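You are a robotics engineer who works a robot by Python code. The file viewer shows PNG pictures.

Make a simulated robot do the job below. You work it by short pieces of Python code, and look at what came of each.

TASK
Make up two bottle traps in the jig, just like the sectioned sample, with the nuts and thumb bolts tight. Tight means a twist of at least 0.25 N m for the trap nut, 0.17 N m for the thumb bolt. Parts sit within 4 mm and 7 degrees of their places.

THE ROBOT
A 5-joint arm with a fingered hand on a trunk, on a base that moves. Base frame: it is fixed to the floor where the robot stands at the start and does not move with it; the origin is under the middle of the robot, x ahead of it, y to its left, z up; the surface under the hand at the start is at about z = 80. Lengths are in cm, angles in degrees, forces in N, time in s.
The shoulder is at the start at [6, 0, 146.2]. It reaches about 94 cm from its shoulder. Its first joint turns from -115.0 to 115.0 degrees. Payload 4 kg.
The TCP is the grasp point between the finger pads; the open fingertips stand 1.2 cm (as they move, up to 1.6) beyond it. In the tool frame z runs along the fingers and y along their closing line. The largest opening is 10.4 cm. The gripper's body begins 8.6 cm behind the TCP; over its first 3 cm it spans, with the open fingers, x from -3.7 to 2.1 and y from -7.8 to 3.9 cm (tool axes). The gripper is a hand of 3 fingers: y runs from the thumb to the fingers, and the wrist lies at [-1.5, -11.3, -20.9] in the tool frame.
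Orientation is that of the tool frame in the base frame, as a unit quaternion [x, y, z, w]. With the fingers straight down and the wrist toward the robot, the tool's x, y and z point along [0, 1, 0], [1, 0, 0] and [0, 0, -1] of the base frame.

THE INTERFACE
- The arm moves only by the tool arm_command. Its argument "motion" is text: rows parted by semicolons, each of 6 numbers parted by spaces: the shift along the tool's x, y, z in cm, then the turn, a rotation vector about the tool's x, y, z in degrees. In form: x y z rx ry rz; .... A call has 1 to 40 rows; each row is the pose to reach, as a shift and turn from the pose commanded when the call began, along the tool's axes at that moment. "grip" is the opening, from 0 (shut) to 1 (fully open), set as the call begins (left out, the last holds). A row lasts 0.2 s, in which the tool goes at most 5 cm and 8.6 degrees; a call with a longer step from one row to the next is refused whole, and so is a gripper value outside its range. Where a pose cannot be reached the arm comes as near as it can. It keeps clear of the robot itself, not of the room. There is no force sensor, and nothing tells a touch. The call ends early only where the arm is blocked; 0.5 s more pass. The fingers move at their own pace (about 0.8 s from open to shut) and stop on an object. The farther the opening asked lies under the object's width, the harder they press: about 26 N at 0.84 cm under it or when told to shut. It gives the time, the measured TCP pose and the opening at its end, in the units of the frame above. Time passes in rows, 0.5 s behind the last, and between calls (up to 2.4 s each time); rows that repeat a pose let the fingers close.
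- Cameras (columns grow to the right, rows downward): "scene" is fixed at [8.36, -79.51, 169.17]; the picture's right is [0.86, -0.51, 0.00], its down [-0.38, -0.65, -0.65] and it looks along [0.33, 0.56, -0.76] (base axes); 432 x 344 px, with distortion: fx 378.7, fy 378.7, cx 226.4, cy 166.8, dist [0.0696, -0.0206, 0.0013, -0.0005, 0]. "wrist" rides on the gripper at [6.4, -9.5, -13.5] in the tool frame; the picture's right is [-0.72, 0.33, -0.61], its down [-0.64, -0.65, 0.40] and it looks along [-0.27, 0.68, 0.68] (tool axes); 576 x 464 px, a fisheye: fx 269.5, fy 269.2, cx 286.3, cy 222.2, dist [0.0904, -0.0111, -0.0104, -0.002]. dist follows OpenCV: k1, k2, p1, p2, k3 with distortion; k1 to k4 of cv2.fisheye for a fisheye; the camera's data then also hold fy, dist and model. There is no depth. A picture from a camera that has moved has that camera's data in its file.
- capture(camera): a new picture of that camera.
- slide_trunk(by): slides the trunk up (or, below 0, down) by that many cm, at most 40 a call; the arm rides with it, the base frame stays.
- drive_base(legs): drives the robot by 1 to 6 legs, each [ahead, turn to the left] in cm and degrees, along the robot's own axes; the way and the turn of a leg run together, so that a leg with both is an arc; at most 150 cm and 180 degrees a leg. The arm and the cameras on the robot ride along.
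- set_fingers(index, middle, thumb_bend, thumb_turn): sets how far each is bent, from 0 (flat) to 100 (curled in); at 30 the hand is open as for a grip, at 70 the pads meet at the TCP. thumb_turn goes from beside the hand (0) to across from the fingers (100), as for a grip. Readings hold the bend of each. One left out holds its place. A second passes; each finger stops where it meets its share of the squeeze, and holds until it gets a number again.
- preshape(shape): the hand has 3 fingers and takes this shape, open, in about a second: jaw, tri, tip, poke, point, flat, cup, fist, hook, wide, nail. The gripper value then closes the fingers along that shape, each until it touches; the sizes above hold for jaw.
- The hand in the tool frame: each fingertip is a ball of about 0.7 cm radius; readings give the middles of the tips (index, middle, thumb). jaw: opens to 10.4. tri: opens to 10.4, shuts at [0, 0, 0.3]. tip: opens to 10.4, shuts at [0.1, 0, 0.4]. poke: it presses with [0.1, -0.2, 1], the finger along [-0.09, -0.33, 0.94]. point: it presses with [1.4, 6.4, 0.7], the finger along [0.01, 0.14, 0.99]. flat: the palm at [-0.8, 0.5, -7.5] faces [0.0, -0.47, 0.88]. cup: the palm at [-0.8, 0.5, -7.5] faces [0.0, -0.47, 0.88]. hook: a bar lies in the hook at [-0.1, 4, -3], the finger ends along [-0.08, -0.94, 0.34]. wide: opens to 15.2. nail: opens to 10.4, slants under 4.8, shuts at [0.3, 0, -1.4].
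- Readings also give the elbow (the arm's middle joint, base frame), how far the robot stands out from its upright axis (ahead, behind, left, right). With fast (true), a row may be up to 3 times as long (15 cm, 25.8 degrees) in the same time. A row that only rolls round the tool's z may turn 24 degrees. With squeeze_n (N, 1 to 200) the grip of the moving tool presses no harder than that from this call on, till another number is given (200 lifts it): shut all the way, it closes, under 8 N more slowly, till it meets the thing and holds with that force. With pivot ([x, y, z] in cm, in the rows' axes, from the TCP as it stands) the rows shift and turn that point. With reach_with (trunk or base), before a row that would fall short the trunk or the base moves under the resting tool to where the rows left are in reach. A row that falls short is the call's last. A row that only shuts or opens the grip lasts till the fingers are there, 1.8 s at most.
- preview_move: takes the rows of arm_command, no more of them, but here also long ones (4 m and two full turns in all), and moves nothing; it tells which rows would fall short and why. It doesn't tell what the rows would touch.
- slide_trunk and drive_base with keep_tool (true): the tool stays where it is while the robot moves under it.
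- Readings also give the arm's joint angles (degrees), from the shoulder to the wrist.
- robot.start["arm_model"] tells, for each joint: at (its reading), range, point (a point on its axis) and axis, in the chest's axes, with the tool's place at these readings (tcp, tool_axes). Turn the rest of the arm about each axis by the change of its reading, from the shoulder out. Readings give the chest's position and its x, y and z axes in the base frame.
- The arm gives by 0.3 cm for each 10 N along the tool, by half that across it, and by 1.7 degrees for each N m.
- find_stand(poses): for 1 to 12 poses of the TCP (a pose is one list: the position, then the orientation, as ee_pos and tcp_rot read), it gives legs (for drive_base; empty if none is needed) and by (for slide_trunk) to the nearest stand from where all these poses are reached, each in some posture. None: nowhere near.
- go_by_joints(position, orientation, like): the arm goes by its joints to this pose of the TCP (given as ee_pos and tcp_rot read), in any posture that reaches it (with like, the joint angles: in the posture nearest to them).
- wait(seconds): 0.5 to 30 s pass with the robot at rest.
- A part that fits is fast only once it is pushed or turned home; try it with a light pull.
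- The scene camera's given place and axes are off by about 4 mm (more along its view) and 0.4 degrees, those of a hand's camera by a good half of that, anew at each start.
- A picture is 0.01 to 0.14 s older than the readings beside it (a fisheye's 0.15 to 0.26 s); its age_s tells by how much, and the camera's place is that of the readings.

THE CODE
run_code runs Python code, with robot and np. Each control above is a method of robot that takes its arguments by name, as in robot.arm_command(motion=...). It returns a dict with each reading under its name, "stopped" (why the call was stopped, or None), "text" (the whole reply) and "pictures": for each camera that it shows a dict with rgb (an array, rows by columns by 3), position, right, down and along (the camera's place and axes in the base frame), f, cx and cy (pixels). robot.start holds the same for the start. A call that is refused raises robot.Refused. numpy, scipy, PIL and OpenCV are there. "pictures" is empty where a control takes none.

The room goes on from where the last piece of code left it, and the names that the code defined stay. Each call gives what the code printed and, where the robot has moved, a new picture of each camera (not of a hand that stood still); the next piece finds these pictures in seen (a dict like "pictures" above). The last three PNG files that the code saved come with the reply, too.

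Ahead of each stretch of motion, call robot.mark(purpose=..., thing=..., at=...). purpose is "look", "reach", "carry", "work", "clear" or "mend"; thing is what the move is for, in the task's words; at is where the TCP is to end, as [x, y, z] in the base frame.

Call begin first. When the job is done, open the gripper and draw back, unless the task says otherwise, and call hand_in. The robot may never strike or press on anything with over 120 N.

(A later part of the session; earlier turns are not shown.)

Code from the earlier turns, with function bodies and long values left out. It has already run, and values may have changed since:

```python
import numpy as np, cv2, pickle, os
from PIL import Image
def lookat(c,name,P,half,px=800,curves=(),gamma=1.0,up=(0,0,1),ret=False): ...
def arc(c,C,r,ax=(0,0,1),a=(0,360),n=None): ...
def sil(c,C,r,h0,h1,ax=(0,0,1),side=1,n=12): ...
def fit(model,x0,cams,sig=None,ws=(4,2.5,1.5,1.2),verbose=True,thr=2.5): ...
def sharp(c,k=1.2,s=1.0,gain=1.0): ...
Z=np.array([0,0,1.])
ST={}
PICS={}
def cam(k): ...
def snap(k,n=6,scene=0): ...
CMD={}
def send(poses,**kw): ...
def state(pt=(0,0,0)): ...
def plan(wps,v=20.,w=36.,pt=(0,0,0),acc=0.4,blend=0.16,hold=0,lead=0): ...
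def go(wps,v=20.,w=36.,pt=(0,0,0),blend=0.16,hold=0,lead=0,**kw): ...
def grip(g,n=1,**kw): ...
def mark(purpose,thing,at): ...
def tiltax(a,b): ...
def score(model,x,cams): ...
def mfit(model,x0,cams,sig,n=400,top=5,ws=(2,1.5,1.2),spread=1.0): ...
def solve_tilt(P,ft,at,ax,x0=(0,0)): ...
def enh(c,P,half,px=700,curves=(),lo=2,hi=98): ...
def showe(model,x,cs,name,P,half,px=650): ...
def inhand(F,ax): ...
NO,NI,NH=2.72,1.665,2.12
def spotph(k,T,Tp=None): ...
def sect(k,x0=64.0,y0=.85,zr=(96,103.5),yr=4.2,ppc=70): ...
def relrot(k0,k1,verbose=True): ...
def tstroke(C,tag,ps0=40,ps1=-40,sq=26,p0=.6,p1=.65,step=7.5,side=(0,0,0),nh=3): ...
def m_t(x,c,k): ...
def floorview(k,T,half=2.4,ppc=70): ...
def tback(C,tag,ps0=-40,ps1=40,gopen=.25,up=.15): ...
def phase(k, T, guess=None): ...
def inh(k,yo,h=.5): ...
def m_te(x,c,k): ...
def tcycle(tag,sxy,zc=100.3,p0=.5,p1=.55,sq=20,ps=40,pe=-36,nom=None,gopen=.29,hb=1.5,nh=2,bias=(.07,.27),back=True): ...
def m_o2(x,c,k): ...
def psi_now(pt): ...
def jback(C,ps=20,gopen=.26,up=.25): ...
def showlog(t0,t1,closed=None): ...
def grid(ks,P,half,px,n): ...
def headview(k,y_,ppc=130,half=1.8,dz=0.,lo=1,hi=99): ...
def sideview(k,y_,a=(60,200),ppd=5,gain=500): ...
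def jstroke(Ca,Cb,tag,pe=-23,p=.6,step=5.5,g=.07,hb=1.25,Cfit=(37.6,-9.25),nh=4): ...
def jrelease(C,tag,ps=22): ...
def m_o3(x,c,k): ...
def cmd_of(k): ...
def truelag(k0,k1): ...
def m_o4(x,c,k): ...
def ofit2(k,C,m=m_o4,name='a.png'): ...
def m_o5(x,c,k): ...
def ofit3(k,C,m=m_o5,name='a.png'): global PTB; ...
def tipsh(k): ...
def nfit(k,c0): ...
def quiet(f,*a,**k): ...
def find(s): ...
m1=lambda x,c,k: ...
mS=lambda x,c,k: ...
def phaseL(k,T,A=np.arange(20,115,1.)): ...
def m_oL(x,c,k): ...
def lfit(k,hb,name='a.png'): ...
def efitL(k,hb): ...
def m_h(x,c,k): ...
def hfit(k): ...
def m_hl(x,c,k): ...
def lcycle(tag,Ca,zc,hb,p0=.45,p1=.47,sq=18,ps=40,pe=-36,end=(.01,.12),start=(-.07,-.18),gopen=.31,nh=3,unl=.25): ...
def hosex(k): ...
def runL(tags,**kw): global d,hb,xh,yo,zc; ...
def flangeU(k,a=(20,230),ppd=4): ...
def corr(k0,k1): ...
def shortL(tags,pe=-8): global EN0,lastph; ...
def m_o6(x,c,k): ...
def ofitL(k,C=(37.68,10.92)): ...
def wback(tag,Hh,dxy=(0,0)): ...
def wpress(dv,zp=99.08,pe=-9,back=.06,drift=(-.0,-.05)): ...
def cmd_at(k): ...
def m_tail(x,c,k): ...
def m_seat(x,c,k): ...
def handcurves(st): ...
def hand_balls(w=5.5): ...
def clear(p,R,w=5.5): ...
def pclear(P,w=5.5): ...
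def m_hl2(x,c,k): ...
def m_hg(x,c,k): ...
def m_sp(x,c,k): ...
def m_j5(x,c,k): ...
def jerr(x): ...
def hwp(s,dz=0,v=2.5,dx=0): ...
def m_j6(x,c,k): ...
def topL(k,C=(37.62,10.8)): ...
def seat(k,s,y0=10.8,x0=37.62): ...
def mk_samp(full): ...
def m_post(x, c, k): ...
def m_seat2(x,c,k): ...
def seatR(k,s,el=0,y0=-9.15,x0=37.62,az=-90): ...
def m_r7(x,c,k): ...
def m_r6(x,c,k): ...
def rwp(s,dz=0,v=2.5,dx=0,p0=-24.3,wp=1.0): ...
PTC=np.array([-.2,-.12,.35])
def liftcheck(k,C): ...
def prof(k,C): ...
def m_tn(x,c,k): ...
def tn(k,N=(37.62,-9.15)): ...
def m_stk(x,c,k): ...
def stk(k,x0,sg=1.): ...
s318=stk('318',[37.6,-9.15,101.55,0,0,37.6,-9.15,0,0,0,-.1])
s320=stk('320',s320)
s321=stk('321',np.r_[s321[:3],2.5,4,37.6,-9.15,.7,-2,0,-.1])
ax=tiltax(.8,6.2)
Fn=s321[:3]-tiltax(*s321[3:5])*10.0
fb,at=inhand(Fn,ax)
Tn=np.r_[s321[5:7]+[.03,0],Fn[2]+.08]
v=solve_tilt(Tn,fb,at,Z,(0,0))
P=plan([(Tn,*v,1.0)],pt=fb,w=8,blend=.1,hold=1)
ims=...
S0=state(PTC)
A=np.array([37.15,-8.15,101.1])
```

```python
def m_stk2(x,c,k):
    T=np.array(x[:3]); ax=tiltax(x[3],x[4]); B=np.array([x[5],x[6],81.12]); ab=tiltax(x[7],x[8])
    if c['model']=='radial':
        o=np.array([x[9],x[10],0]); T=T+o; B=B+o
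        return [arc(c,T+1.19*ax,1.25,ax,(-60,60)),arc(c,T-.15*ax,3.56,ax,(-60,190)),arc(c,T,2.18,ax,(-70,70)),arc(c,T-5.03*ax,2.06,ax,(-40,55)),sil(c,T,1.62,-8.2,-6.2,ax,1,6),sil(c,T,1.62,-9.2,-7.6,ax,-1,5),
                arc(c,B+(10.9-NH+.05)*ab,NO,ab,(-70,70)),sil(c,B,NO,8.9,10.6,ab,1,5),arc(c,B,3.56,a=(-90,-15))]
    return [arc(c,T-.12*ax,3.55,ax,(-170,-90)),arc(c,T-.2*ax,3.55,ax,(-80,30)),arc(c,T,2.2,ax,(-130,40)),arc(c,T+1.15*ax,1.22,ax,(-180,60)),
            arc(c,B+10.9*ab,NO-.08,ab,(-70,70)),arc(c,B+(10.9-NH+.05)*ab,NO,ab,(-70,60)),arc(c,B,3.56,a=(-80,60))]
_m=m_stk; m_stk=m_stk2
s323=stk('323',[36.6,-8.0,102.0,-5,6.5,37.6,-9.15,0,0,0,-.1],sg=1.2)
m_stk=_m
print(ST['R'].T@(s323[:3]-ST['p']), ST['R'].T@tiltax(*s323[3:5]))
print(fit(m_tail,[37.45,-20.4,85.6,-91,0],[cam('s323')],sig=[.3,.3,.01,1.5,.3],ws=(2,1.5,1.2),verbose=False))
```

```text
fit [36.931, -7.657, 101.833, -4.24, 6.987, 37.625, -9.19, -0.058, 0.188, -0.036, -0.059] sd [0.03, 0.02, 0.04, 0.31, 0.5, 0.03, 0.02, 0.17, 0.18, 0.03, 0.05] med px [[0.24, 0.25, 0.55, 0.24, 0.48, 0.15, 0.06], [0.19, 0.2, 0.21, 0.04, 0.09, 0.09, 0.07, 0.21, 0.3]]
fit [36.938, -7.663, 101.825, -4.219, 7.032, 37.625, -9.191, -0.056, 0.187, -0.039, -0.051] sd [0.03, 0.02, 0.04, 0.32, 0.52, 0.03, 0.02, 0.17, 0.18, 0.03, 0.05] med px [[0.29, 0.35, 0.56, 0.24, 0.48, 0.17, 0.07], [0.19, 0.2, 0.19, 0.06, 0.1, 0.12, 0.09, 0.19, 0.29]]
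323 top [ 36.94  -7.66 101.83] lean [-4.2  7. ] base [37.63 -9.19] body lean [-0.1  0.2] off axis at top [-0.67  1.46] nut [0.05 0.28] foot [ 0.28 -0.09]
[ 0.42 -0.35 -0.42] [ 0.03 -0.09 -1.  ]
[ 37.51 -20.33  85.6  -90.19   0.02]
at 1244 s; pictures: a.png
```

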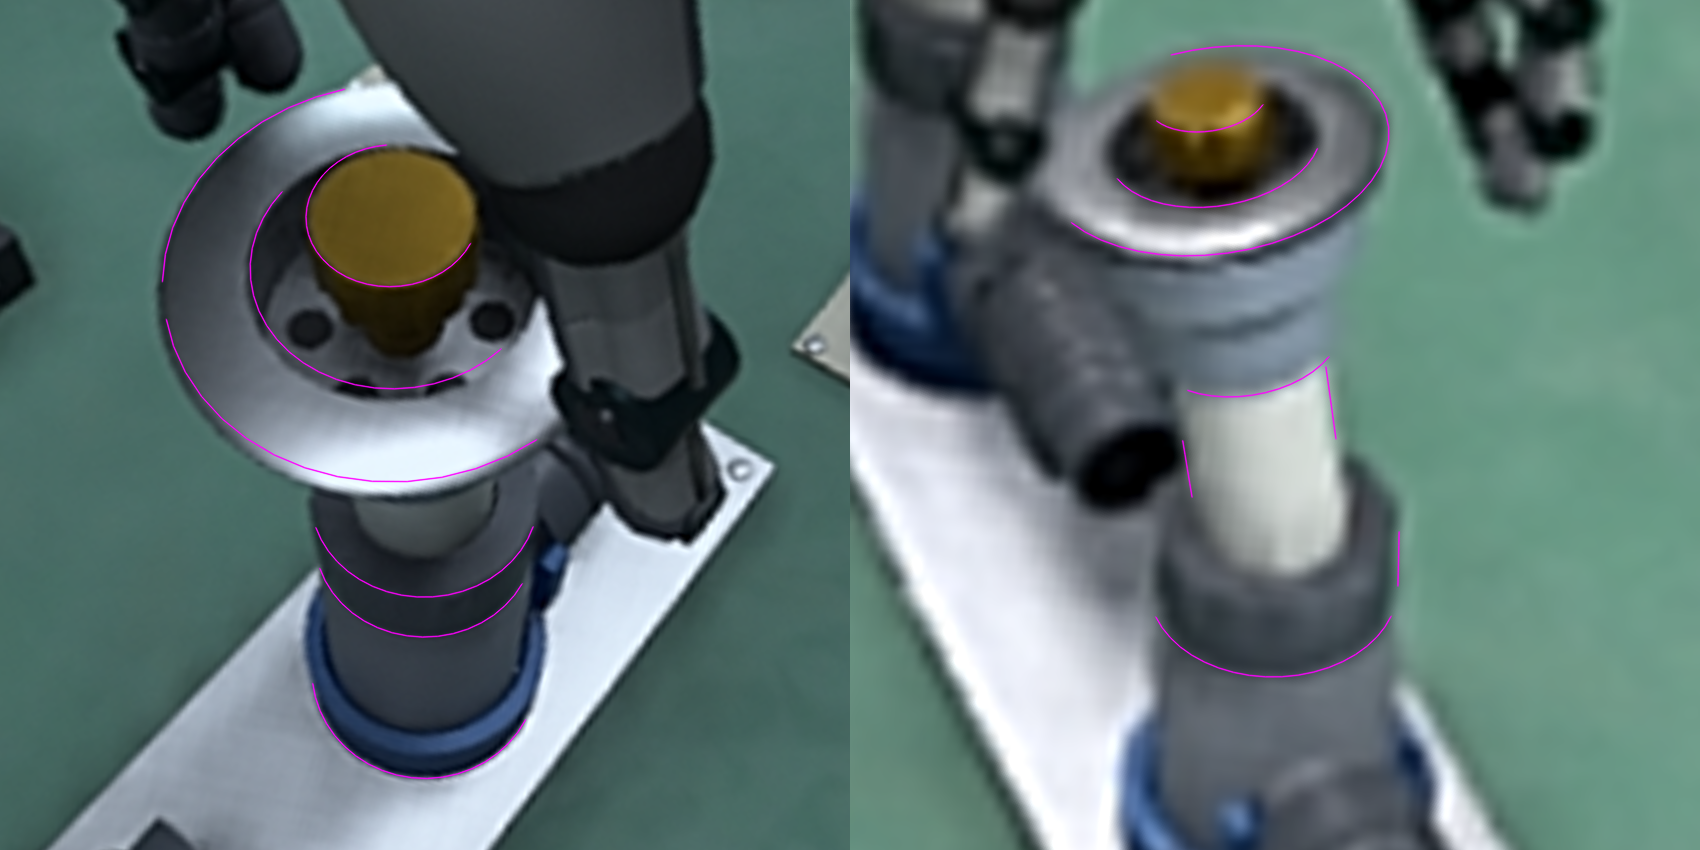

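```python
cs=[cam('323'),cam('s323')]
best=[]
for lx,ly in [(-5,9),(-6,10),(-7,9),(-6,12),(-7.5,11)]:
    x0=np.r_[37.63+10*lx/57.3+.1,-9.19+10*ly/57.3,101.8,lx,ly,37.625,-9.19,0,0,-.03,-.05]
    z=quiet(mfit,m_stk2,x0,cs,sig=[.3,.3,.15,2,2,.05,.05,.3,.3,.1,.1],n=800,top=3); best.append((score(m_stk2,z,cs),z)); print(round(best[-1][0],3),z.round(2))
s323=max(best,key=lambda a:a[0])[1]
showe(m_stk2,s323,cs,'a.png',[37.3,-8.5,97],7,850)
print(ST['R'].T@(s323[:3]-ST['p']), ST['R'].T@tiltax(*s323[3:5]))
```

```text
6.353 [ 36.92  -7.52 101.75  -4.69   8.09  37.62  -9.19  -0.05   0.15  -0.03  -0.08]
6.344 [ 36.91  -7.52 101.76  -4.9    7.96  37.62  -9.19  -0.05   0.15  -0.03  -0.09]
6.343 [ 36.91  -7.52 101.76  -4.95   7.91  37.62  -9.19  -0.05   0.15  -0.03  -0.08]
6.29 [ 36.94  -7.66 101.84  -4.2    7.55  37.62  -9.19  -0.04   0.13  -0.05  -0.05]
6.344 [ 36.91  -7.52 101.76  -4.93   8.2   37.62  -9.19  -0.05   0.15  -0.03  -0.09]
[ 0.56 -0.39 -0.35] [ 0.05 -0.11 -0.99]
at 1244 s; pictures: a.png
```

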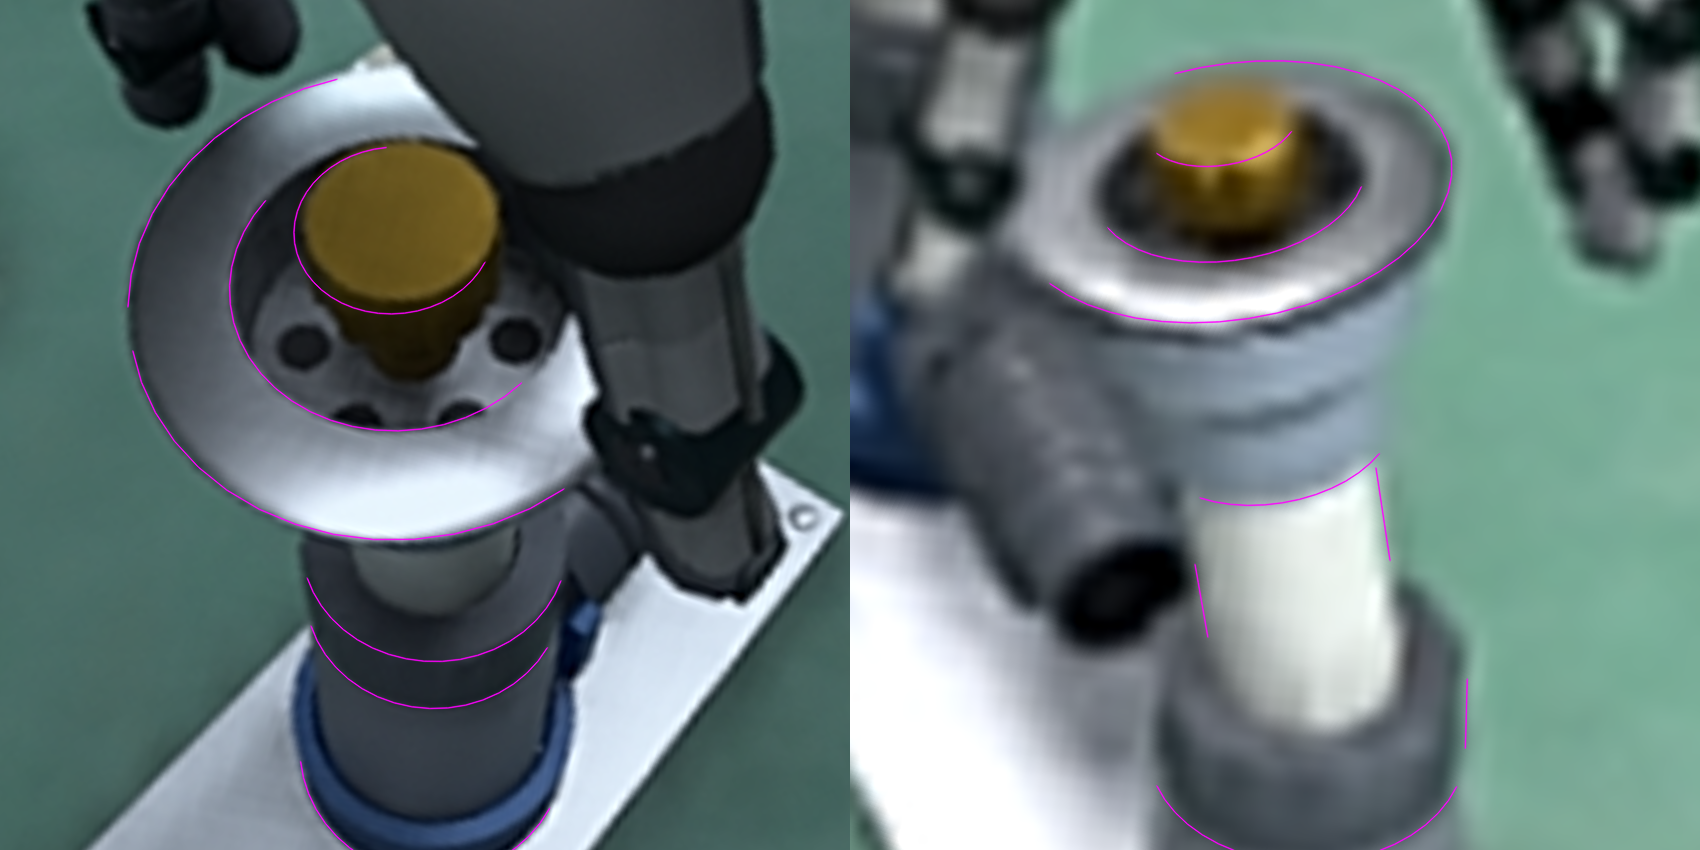

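```python
def m_top(x,c,k):
    T=np.array(x[:3]); ax=tiltax(x[3],x[4]); Tp=T+x[5]*ax+[x[6],x[7],0]
    if c['model']=='radial':
        o=np.array([x[8],x[9],0]); T=T+o; Tp=Tp+o
        return [arc(c,Tp,1.22,ax,(-60,60)),arc(c,T-.15*ax,3.56,ax,(-60,AR)),arc(c,T,2.18,ax,(-80,80))]
    return [arc(c,T-.12*ax,3.55,ax,(AL,-90)),arc(c,T-.2*ax,3.55,ax,(-80,25)),arc(c,T,2.2,ax,(-130,35)),arc(c,Tp-.03*ax,1.21,ax,(-180,50))]
ims=[]
for k,x0,AL,AR in [('316',[37.57,-9.24,99.25,0,0],-200,190),('318',s318[:5],-135,70),('323',s323[:5],-170,190)]:
    cs=[cam(k),cam('s'+k)]
    z=mfit(m_top,np.r_[x0,1.19,0,0,0,-.08],cs,sig=[.15,.15,.1,2.5,2.5,.15,.2,.2,.1,.1],n=2500,top=6); print(k,z.round(2))
    ims.append(np.vstack([enh(c,z[:3],4.2,600,curves=m_top(z,c,0))[1] for c in cs]))
Image.fromarray(np.hstack(ims)).save('a.png')
```

```text
fit [37.55, -9.212, 99.27, -0.344, -0.492, 1.239, 0.022, -0.156, 0.058, -0.091] sd [0.03, 0.02, 0.06, 0.6, 0.56, 0.05, 0.04, 0.03, 0.04, 0.08] med px [[0.29, 0.19, 0.12, 0.2], [0.09, 0.12, 0.07]]
316 [37.55 -9.21 99.27 -0.34 -0.49  1.24  0.02 -0.16  0.06 -0.09]
fit [37.669, -9.098, 101.62, 1.21, -0.05, 1.196, 0.001, -0.181, -0.007, -0.061] sd [0.04, 0.03, 0.05, 0.54, 0.97, 0.05, 0.04, 0.04, 0.05, 0.08] med px [[0.27, 0.11, 0.17, 0.38], [0.1, 0.17, 0.17]]
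318 [ 37.67  -9.1  101.62   1.21  -0.05   1.2    0.    -0.18  -0.01  -0.06]
fit [36.92, -7.522, 101.748, -5.111, 8.34, 1.213, 0.059, -0.208, -0.011, -0.088] sd [0.04, 0.03, 0.05, 0.55, 0.64, 0.05, 0.04, 0.03, 0.04, 0.08] med px [[0.19, 0.23, 0.17, 0.15], [0.15, 0.17, 0.07]]
323 [ 36.92  -7.52 101.75  -5.11   8.34   1.21   0.06  -0.21  -0.01  -0.09]
at 1244 s; pictures: a.png
```

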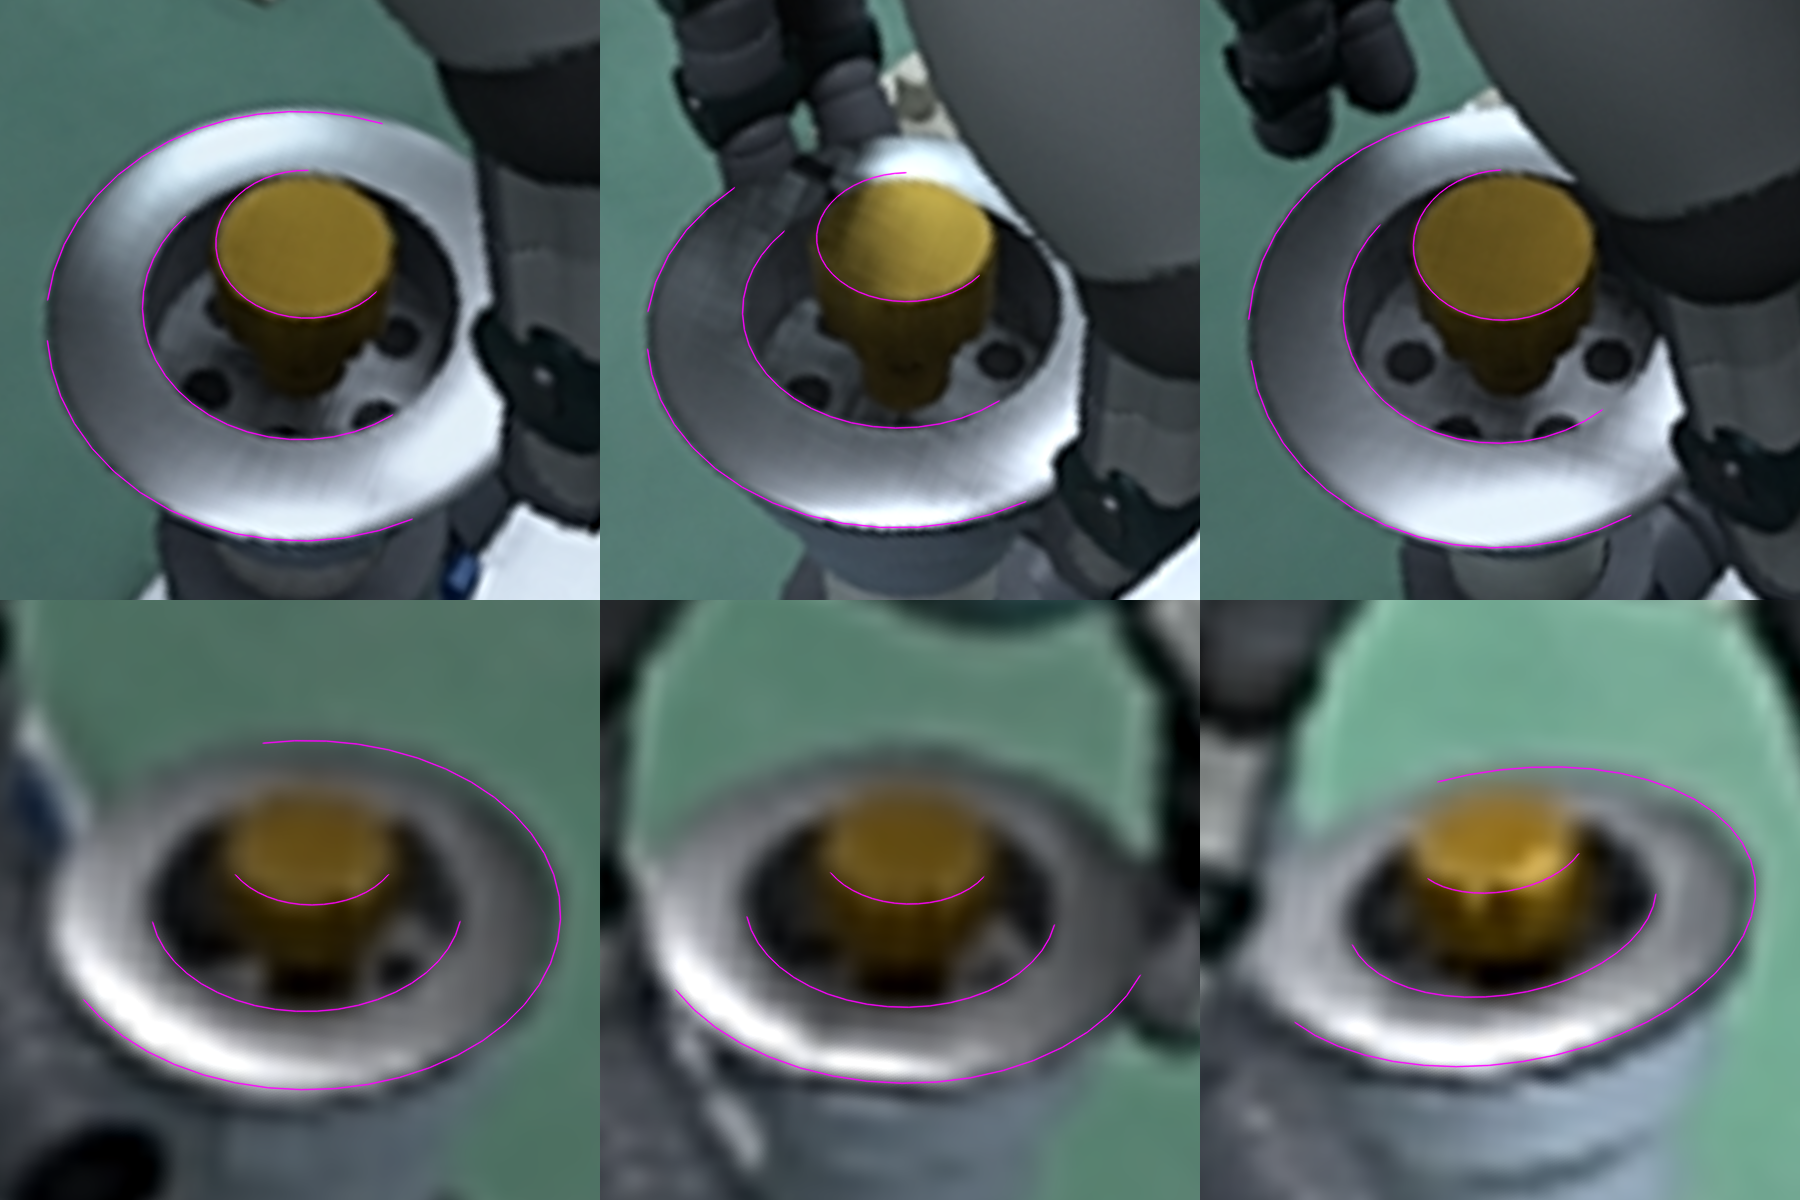

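```python
st8=PICS['318']['st']; ih=st8['R'].T@(s318[:3]-st8['p']); print(ih)
ft=np.array([-.15,ih[1],-.35]); ax=tiltax(-4.9,7.8); Tp=np.array([36.92,-7.53,101.75])-(ST['p']-CMD['p'])*.5
v=solve_tilt(Tp,ft,np.array([0,0,-1.]),ax,(0,-7)); print(v)
P=plan([(Tp,*v,2.)],pt=ft,w=15,blend=.1); print(P[-1][0])
mark('mend','dip tube with waste cup',P[-1][0])
r=send(P,grip=.82)
r=grip(0,n=2,squeeze_n=10)
snap('324',12,scene=16)
AL,AR=-135,70; cs=[cam('324'),cam('s324')]
z=mfit(m_top,np.r_[36.92,-7.53,101.75,-5,8,1.2,.04,-.19,0,-.08],cs,sig=[.3,.3,.15,3,3,.05,.05,.05,.1,.1],n=2500,top=6); t324=z
showe(m_top,z,cs,'a.png',[37.3,-8.5,96],9,800); print(ST['R'].T@(z[:3]-ST['p']),ST['R'].T@tiltax(*z[3:5]))
```

```text
[ 0.21  0.41 -0.39]
[ -6.27 -10.43]
[ 36.62  -7.27 101.34]
t 1245.1 stop=None p [ 36.61  -7.33 101.48] off [-0.01 -0.06  0.14] rot [-0.16 -0.19 -0.13] w 8.37 bend [37.0, 37.0, 39.0, 98.0] tips [[0.55, 4.88, 0.42], [-1.01, 4.97, 0.35], [-0.01, -4.95, 0.31]]
t 1246.6 stop=None p [ 36.65  -7.43 101.39] off [ 0.03 -0.16  0.05] rot [-0.16 -0.19 -0.13] w 6.12 bend [45.0, 45.0, 48.0, 100.0] tips [[0.69, 3.92, 0.42], [-1.08, 3.97, 0.39], [-0.01, -3.69, 0.25]]
fit [36.822, -7.59, 101.696, -4.336, 6.38, 1.183, 0.054, -0.189, 0.025, -0.07] sd [0.05, 0.03, 0.05, 0.55, 0.77, 0.03, 0.03, 0.03, 0.05, 0.08] med px [[0.43, 0.12, 0.2, 0.16], [0.12, 0.2, 0.21]]
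[-0.17  0.22 -0.26] [-0.03  0.02 -1.  ]
at 1247 s; pictures: scene, wrist, a.png
```

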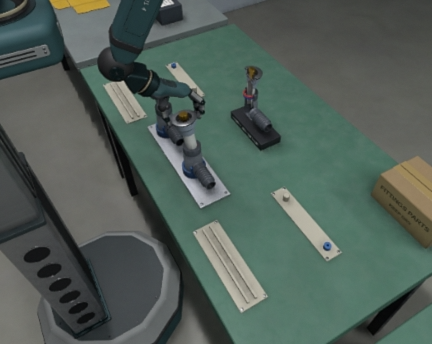

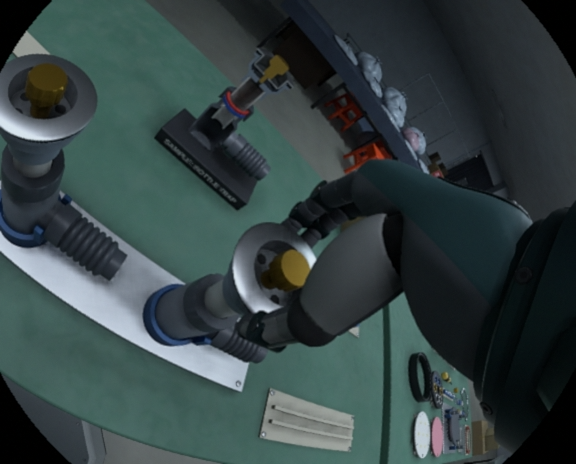

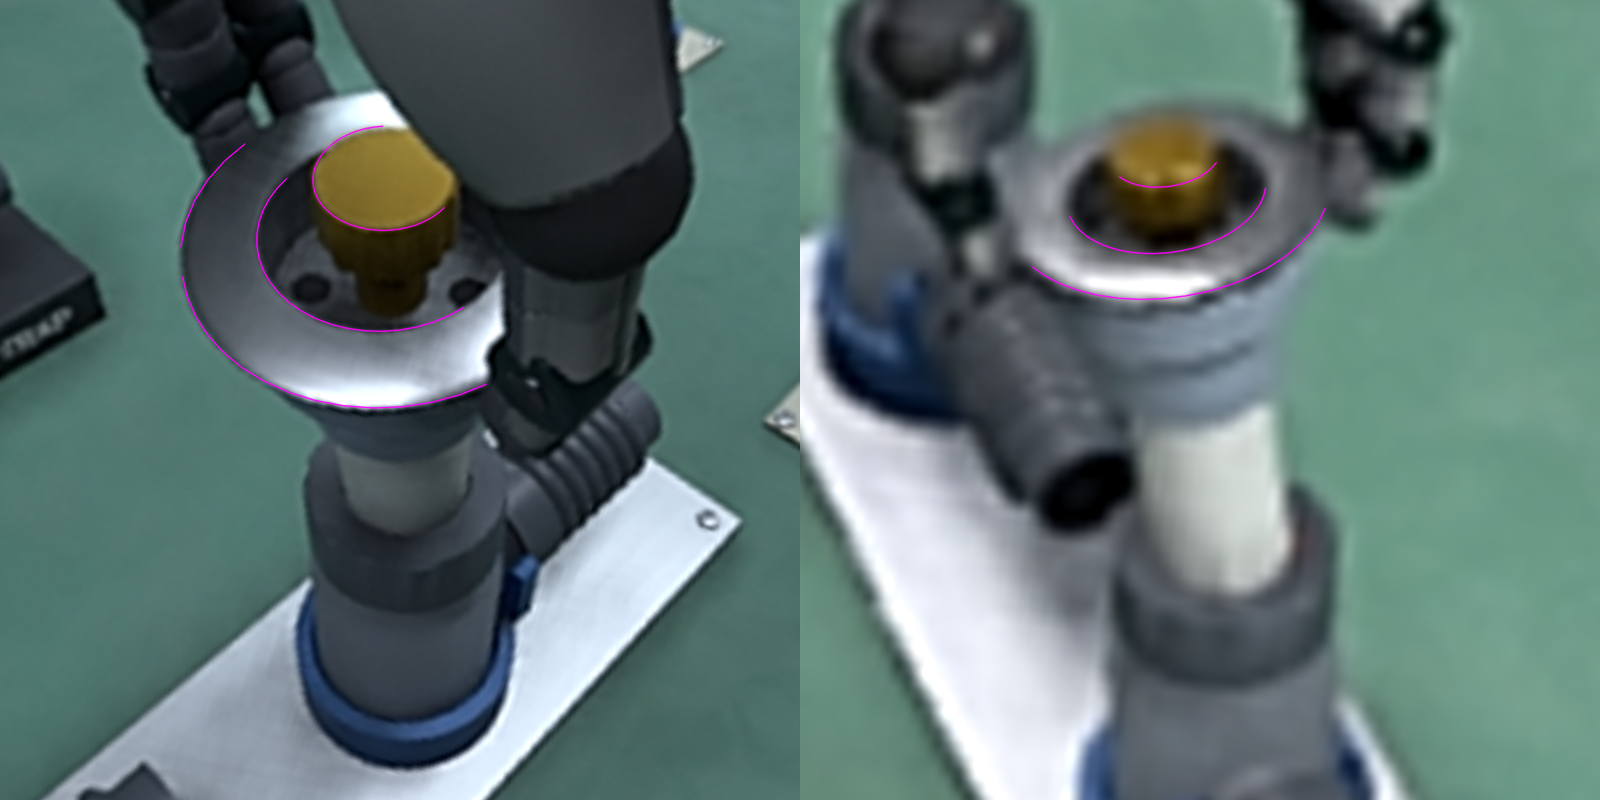

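```python
def m_stk3(x,c,k):
    T=np.array(x[:3]); ax=tiltax(x[3],x[4]); B=np.array([x[5],x[6],81.12]); ab=tiltax(x[7],x[8]); ro=np.array([x[11],x[12],0]); L=x[2]-92.1
    if c['model']=='radial':
        o=np.array([x[9],x[10],0]); T=T+o; B=B+o
        return [arc(c,T+ro-.15*ax,3.56,ax,(-60,60)),arc(c,T+ro,2.18,ax,(-70,70)),arc(c,T-5.03*ax,2.06,ax,(-45,55)),sil(c,T,1.62,-max(6.6,L-2),-6.1,ax,1,6),sil(c,T,1.62,-L+.5,-max(L-2.2,6.3),ax,-1,5),
                arc(c,B+(10.9-NH+.05)*ab,NO,ab,(-70,70)),sil(c,B,NO,8.9,10.6,ab,1,5),arc(c,B,3.56,a=(-90,-15))]
    return [arc(c,T+ro-.12*ax,3.55,ax,(-130,-90)),arc(c,T+ro-.2*ax,3.55,ax,(-80,25)),arc(c,T+ro,2.2,ax,(-120,30)),arc(c,T-5.03*ax,2.06,ax,(-45,45)),sil(c,T,1.6,-L+.3,-L+2.0,ax,1,6),sil(c,T,1.6,-L+.3,-L+2.0,ax,-1,6),
            arc(c,B+10.9*ab,NO-.08,ab,(-110,90)),arc(c,B+(10.9-NH+.05)*ab,NO,ab,(-70,60)),arc(c,B,3.56,a=(-80,60))]
def stk3(k,x0,RO=(-.02,.1)):
    cs=[cam(k),cam('s'+k)]; x0=np.r_[x0[:9],0,-.06,RO]
    z=mfit(m_stk3,x0,cs,sig=[.3,.3,.2,2.5,2.5,.12,.12,1.5,1.5,.1,.1,.08,.08],n=3000,top=8)
    z=fit(m_stk3,np.r_[z[:9],0,-.06,RO],cs,sig=[1,1,.4,10,10,.3,.3,6,6,.15,.15,.1,.1],ws=(2,1.5,1.2),start=z,verbose=False)
    showe(m_stk3,z,cs,'a.png',[z[5],z[6],z[2]-7],9,850); ax=tiltax(z[3],z[4]); ab=tiltax(z[7],z[8]); Bb=np.r_[z[5:7],81.12]
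    at=lambda h:((z[:3]+ax*(81.12+h-z[2])/ax[2])-(Bb+ab*h))[:2].round(2)
    print(k,'top',z[:3].round(2),'lean',(ax[:2]*57.3).round(1),'base',z[5:7].round(2),'body lean',(ab[:2]*57.3).round(1),'off axis at top',at(z[2]-81.12),'nut',at(10.9),'foot',at(z[2]-81.12-12.95),'rim off',z[11:].round(2)); return z
s318b=stk3('318',s318)
s324=stk3('324',np.r_[36.84,-7.68,101.72,-4.3,7.5,37.62,-9.17,0,0])
```

```text
fit [37.685, -9.193, 101.658, 0.949, 0.474, 37.633, -9.153, -0.595, -0.633, -0.048, -0.022, -0.03, 0.099] sd [0.04, 0.05, 0.05, 0.36, 0.47, 0.03, 0.02, 0.16, 0.15, 0.03, 0.05, 0.04, 0.05] med px [[0.05, 0.13, 0.13, 0.1, 0.24, 0.1, 0.23, 0.16, 0.08], [0.17, 0.24, 0.28, 0.12, 0.44, 0.05, 0.17, 0.31]]
318 top [ 37.68  -9.2  101.66] lean [1.  0.4] base [37.63 -9.15] body lean [-0.6 -0.6] off axis at top [0.26 0.19] nut [0.   0.01] foot [-0.09 -0.06] rim off [-0.03  0.1 ]
fit [36.853, -7.71, 101.76, -4.697, 7.962, 37.678, -9.113, -0.123, 0.139, -0.054, -0.094, -0.042, 0.122] sd [0.05, 0.05, 0.04, 0.47, 0.45, 0.02, 0.02, 0.16, 0.16, 0.04, 0.05, 0.05, 0.06] med px [[0.32, 0.17, 0.2, 0.15, 0.34, 0.06, 0.55, 0.21, 0.04], [0.25, 0.21, 0.26, 0.24, 0.24, 0.13, 0.28, 0.2]]
324 top [ 36.85  -7.71 101.76] lean [-4.6  7.9] base [37.68 -9.11] body lean [-0.1  0.1] off axis at top [-0.78  1.35] nut [-0.01  0.02] foot [ 0.25 -0.42] rim off [-0.05  0.13]
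at 1247 s; pictures: a.png
```

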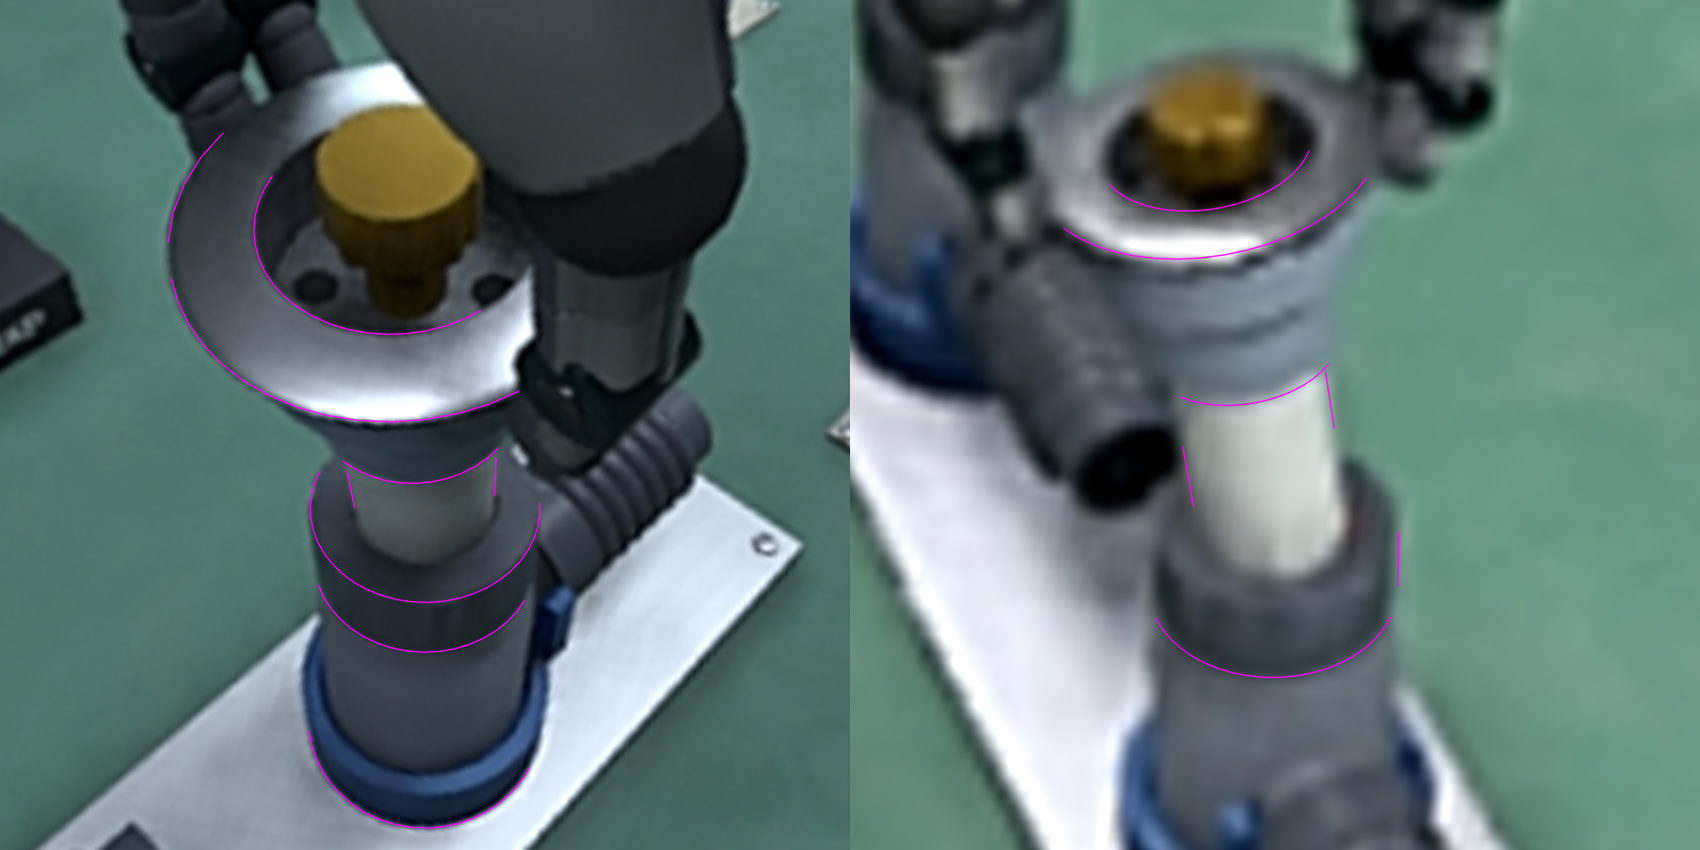

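```python
ax=tiltax(*s324[3:5]); Fn=s324[:3]-ax*9.9; fb,at=inhand(Fn,ax); print(Fn,fb)
axh=tiltax(*(s324[3:5]*.5)); T1=Fn+[.01,-.02,.22]; T2=Fn+[.02,-.02,.15]
v0=state(fb)[3:]; v1=solve_tilt(T1,fb,at,axh,v0); v2=solve_tilt(T2,fb,at,Z,v1); print(v0,v1,v2)
P=plan([(Fn+[0,0,.2],*v0,.8),(T1,*v1),(T2,*v2)],pt=fb,w=9,blend=.1,hold=1); print(len(P),P[-1][0])
mark('mend','dip tube with waste cup',P[-1][0])
r=send(P)
snap('325',12,scene=16)
s325=stk3('325',np.r_[37.65,-9.13,101.95,0,0,37.65,-9.13,0,0])
ims=[lookat(sharp(cam(k),.9,gain=g_),None,[37.62,-9.15,92.6],3.4,620,gamma=.7,ret=True)[1] for k,g_ in (('325',2.2),('s325',1.4))]
Image.fromarray(np.hstack(ims)).save('b.png')
```

```text
[37.65 -9.07 91.99] [-0.48  0.29  9.56]
[ -6.27 -10.44] [-3.46 -4.94] [-0.22  0.25]
13 [ 37.51  -8.56 101.7 ]
t 1249.3 stop=None p [ 37.56  -8.65 101.8 ] off [ 0.05 -0.09  0.1 ] rot [-0.11 -0.48 -0.34] w 6.09 bend [46.0, 45.0, 48.0, 100.0] tips [[0.59, 3.82, 0.36], [-1.08, 3.97, 0.39], [-0.01, -3.69, 0.25]]
fit [37.696, -9.384, 102.133, 1.52, -1.415, 37.731, -9.152, -0.996, -0.076, -0.05, -0.046, -0.037, 0.108] sd [0.05, 0.05, 0.05, 0.39, 0.48, 0.03, 0.02, 0.15, 0.15, 0.04, 0.05, 0.05, 0.05] med px [[0.34, 0.16, 0.2, 0.13, 0.12, 0.08, 0.29, 0.16, 0.07], [0.27, 0.45, 0.46, 0.3, 0.37, 0.09, 0.12, 0.07]]
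325 top [ 37.7   -9.38 102.16] lean [ 1.6 -1.6] base [37.74 -9.15] body lean [-1.  -0.1] off axis at top [ 0.34 -0.2 ] nut [-0.13  0.06] foot [-0.26  0.14] rim off [-0.06  0.12]
at 1249 s; pictures: scene, wrist, a.png, b.png
```

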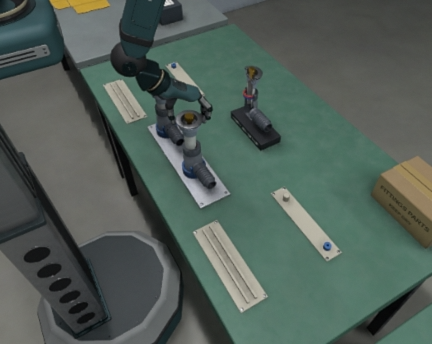

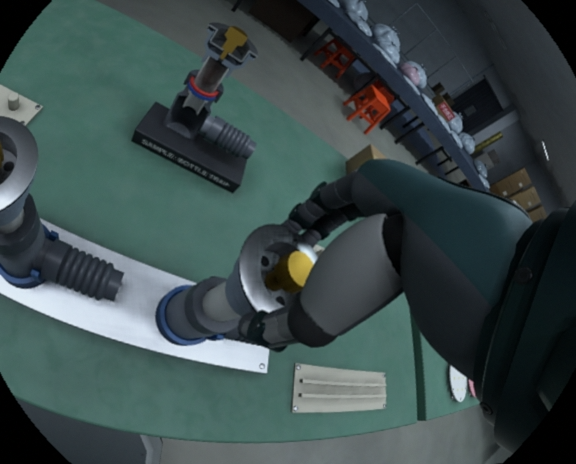

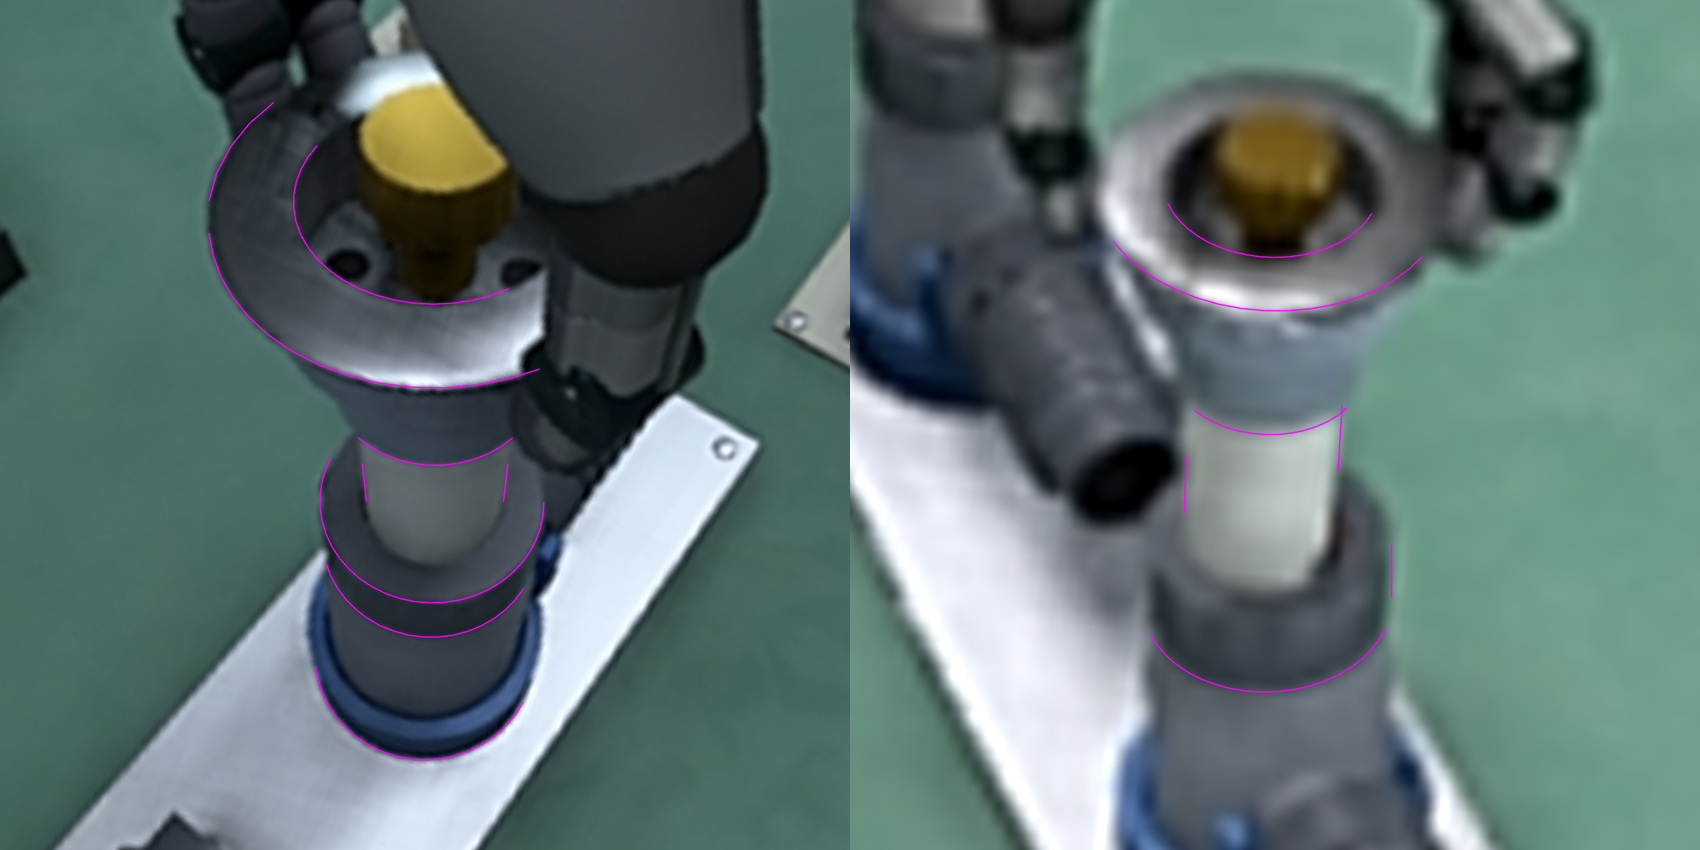

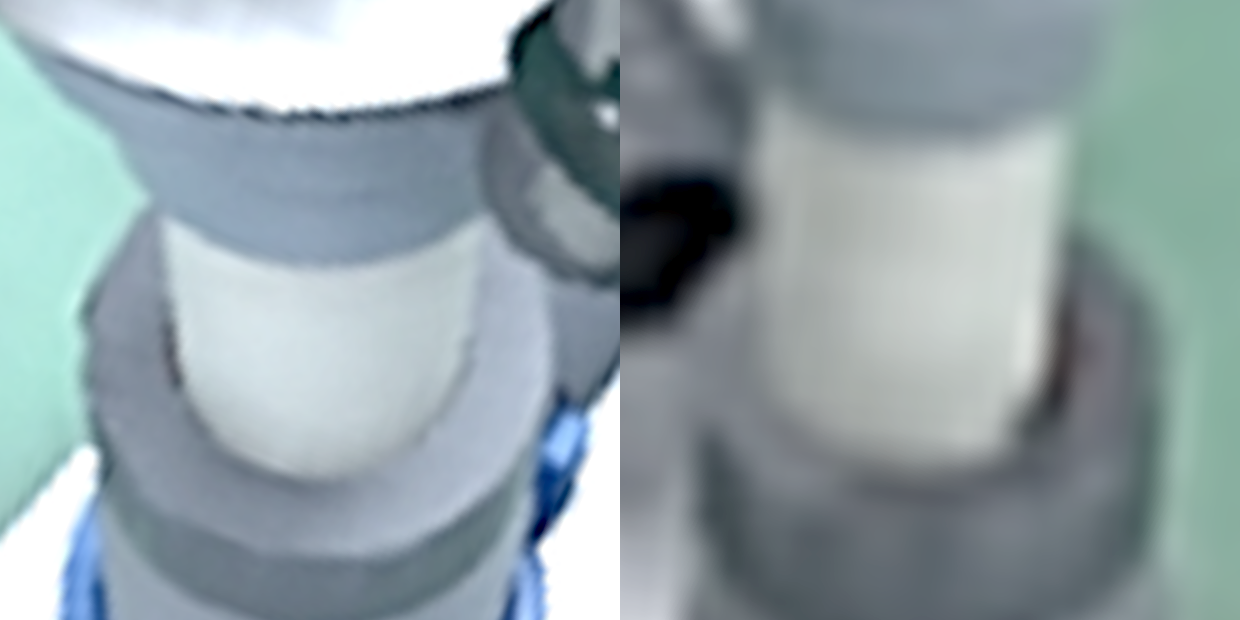

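```python
def trim(s,dz=0,off=(0,0),v=1.0):
    ax=tiltax(*s[3:5]); Fn=s[:3]-ax*10.1; fb,at=inhand(Fn,ax); T=np.r_[s[5:7]+off,Fn[2]+dz]
    vv=solve_tilt(T,fb,at,Z,state(fb)[3:]); print('from',Fn.round(2),'to',T.round(2),vv); return T,vv,fb
T,vv,fb=trim(s325,0,(-.03,0))
r=go([(T,*vv,.8)],pt=fb,w=6,blend=.1,hold=1)
snap('326',12,scene=16)
s326=stk3('326',np.r_[37.65,-9.13,102.15,0,0,37.65,-9.13,0,0])
ims=[lookat(sharp(cam(k),.9,gain=g_),None,[37.62,-9.15,92.6],3.4,620,gamma=.7,ret=True)[1] for k,g_ in (('326',2.2),('s326',1.4))]
Image.fromarray(np.hstack(ims)).save('b.png')
```

```text
from [37.41 -9.11 92.07] to [37.71 -9.15 92.07] [-2.27 -1.32]
t 1250.6 stop=None p [ 37.59  -8.43 101.83] off [ 0.08 -0.08  0.15] rot [-0.1  -0.22 -0.08] w 6.04 bend [46.0, 45.0, 49.0, 100.0] tips [[0.59, 3.82, 0.36], [-1.08, 3.97, 0.39], [-0.01, -3.69, 0.25]]
fit [37.654, -9.242, 102.379, 1.119, -1.777, 37.665, -9.133, -0.043, 0.1, -0.042, -0.085, -0.005, 0.113] sd [0.04, 0.05, 0.05, 0.37, 0.46, 0.03, 0.02, 0.16, 0.15, 0.04, 0.05, 0.05, 0.05] med px [[0.65, 0.14, 0.13, 0.04, 0.2, 0.05, 0.34, 0.14, 0.07], [0.26, 0.5, 0.25, 0.21, 0.36, 0.12, 0.38, 0.2]]
326 top [ 37.65  -9.25 102.4 ] lean [ 1.2 -1.9] base [37.67 -9.13] body lean [-0.   0.1] off axis at top [-0.   -0.15] nut [-0.22  0.22] foot [-0.28  0.31] rim off [-0.01  0.13]
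at 1251 s; pictures: scene, wrist, a.png, b.png
```

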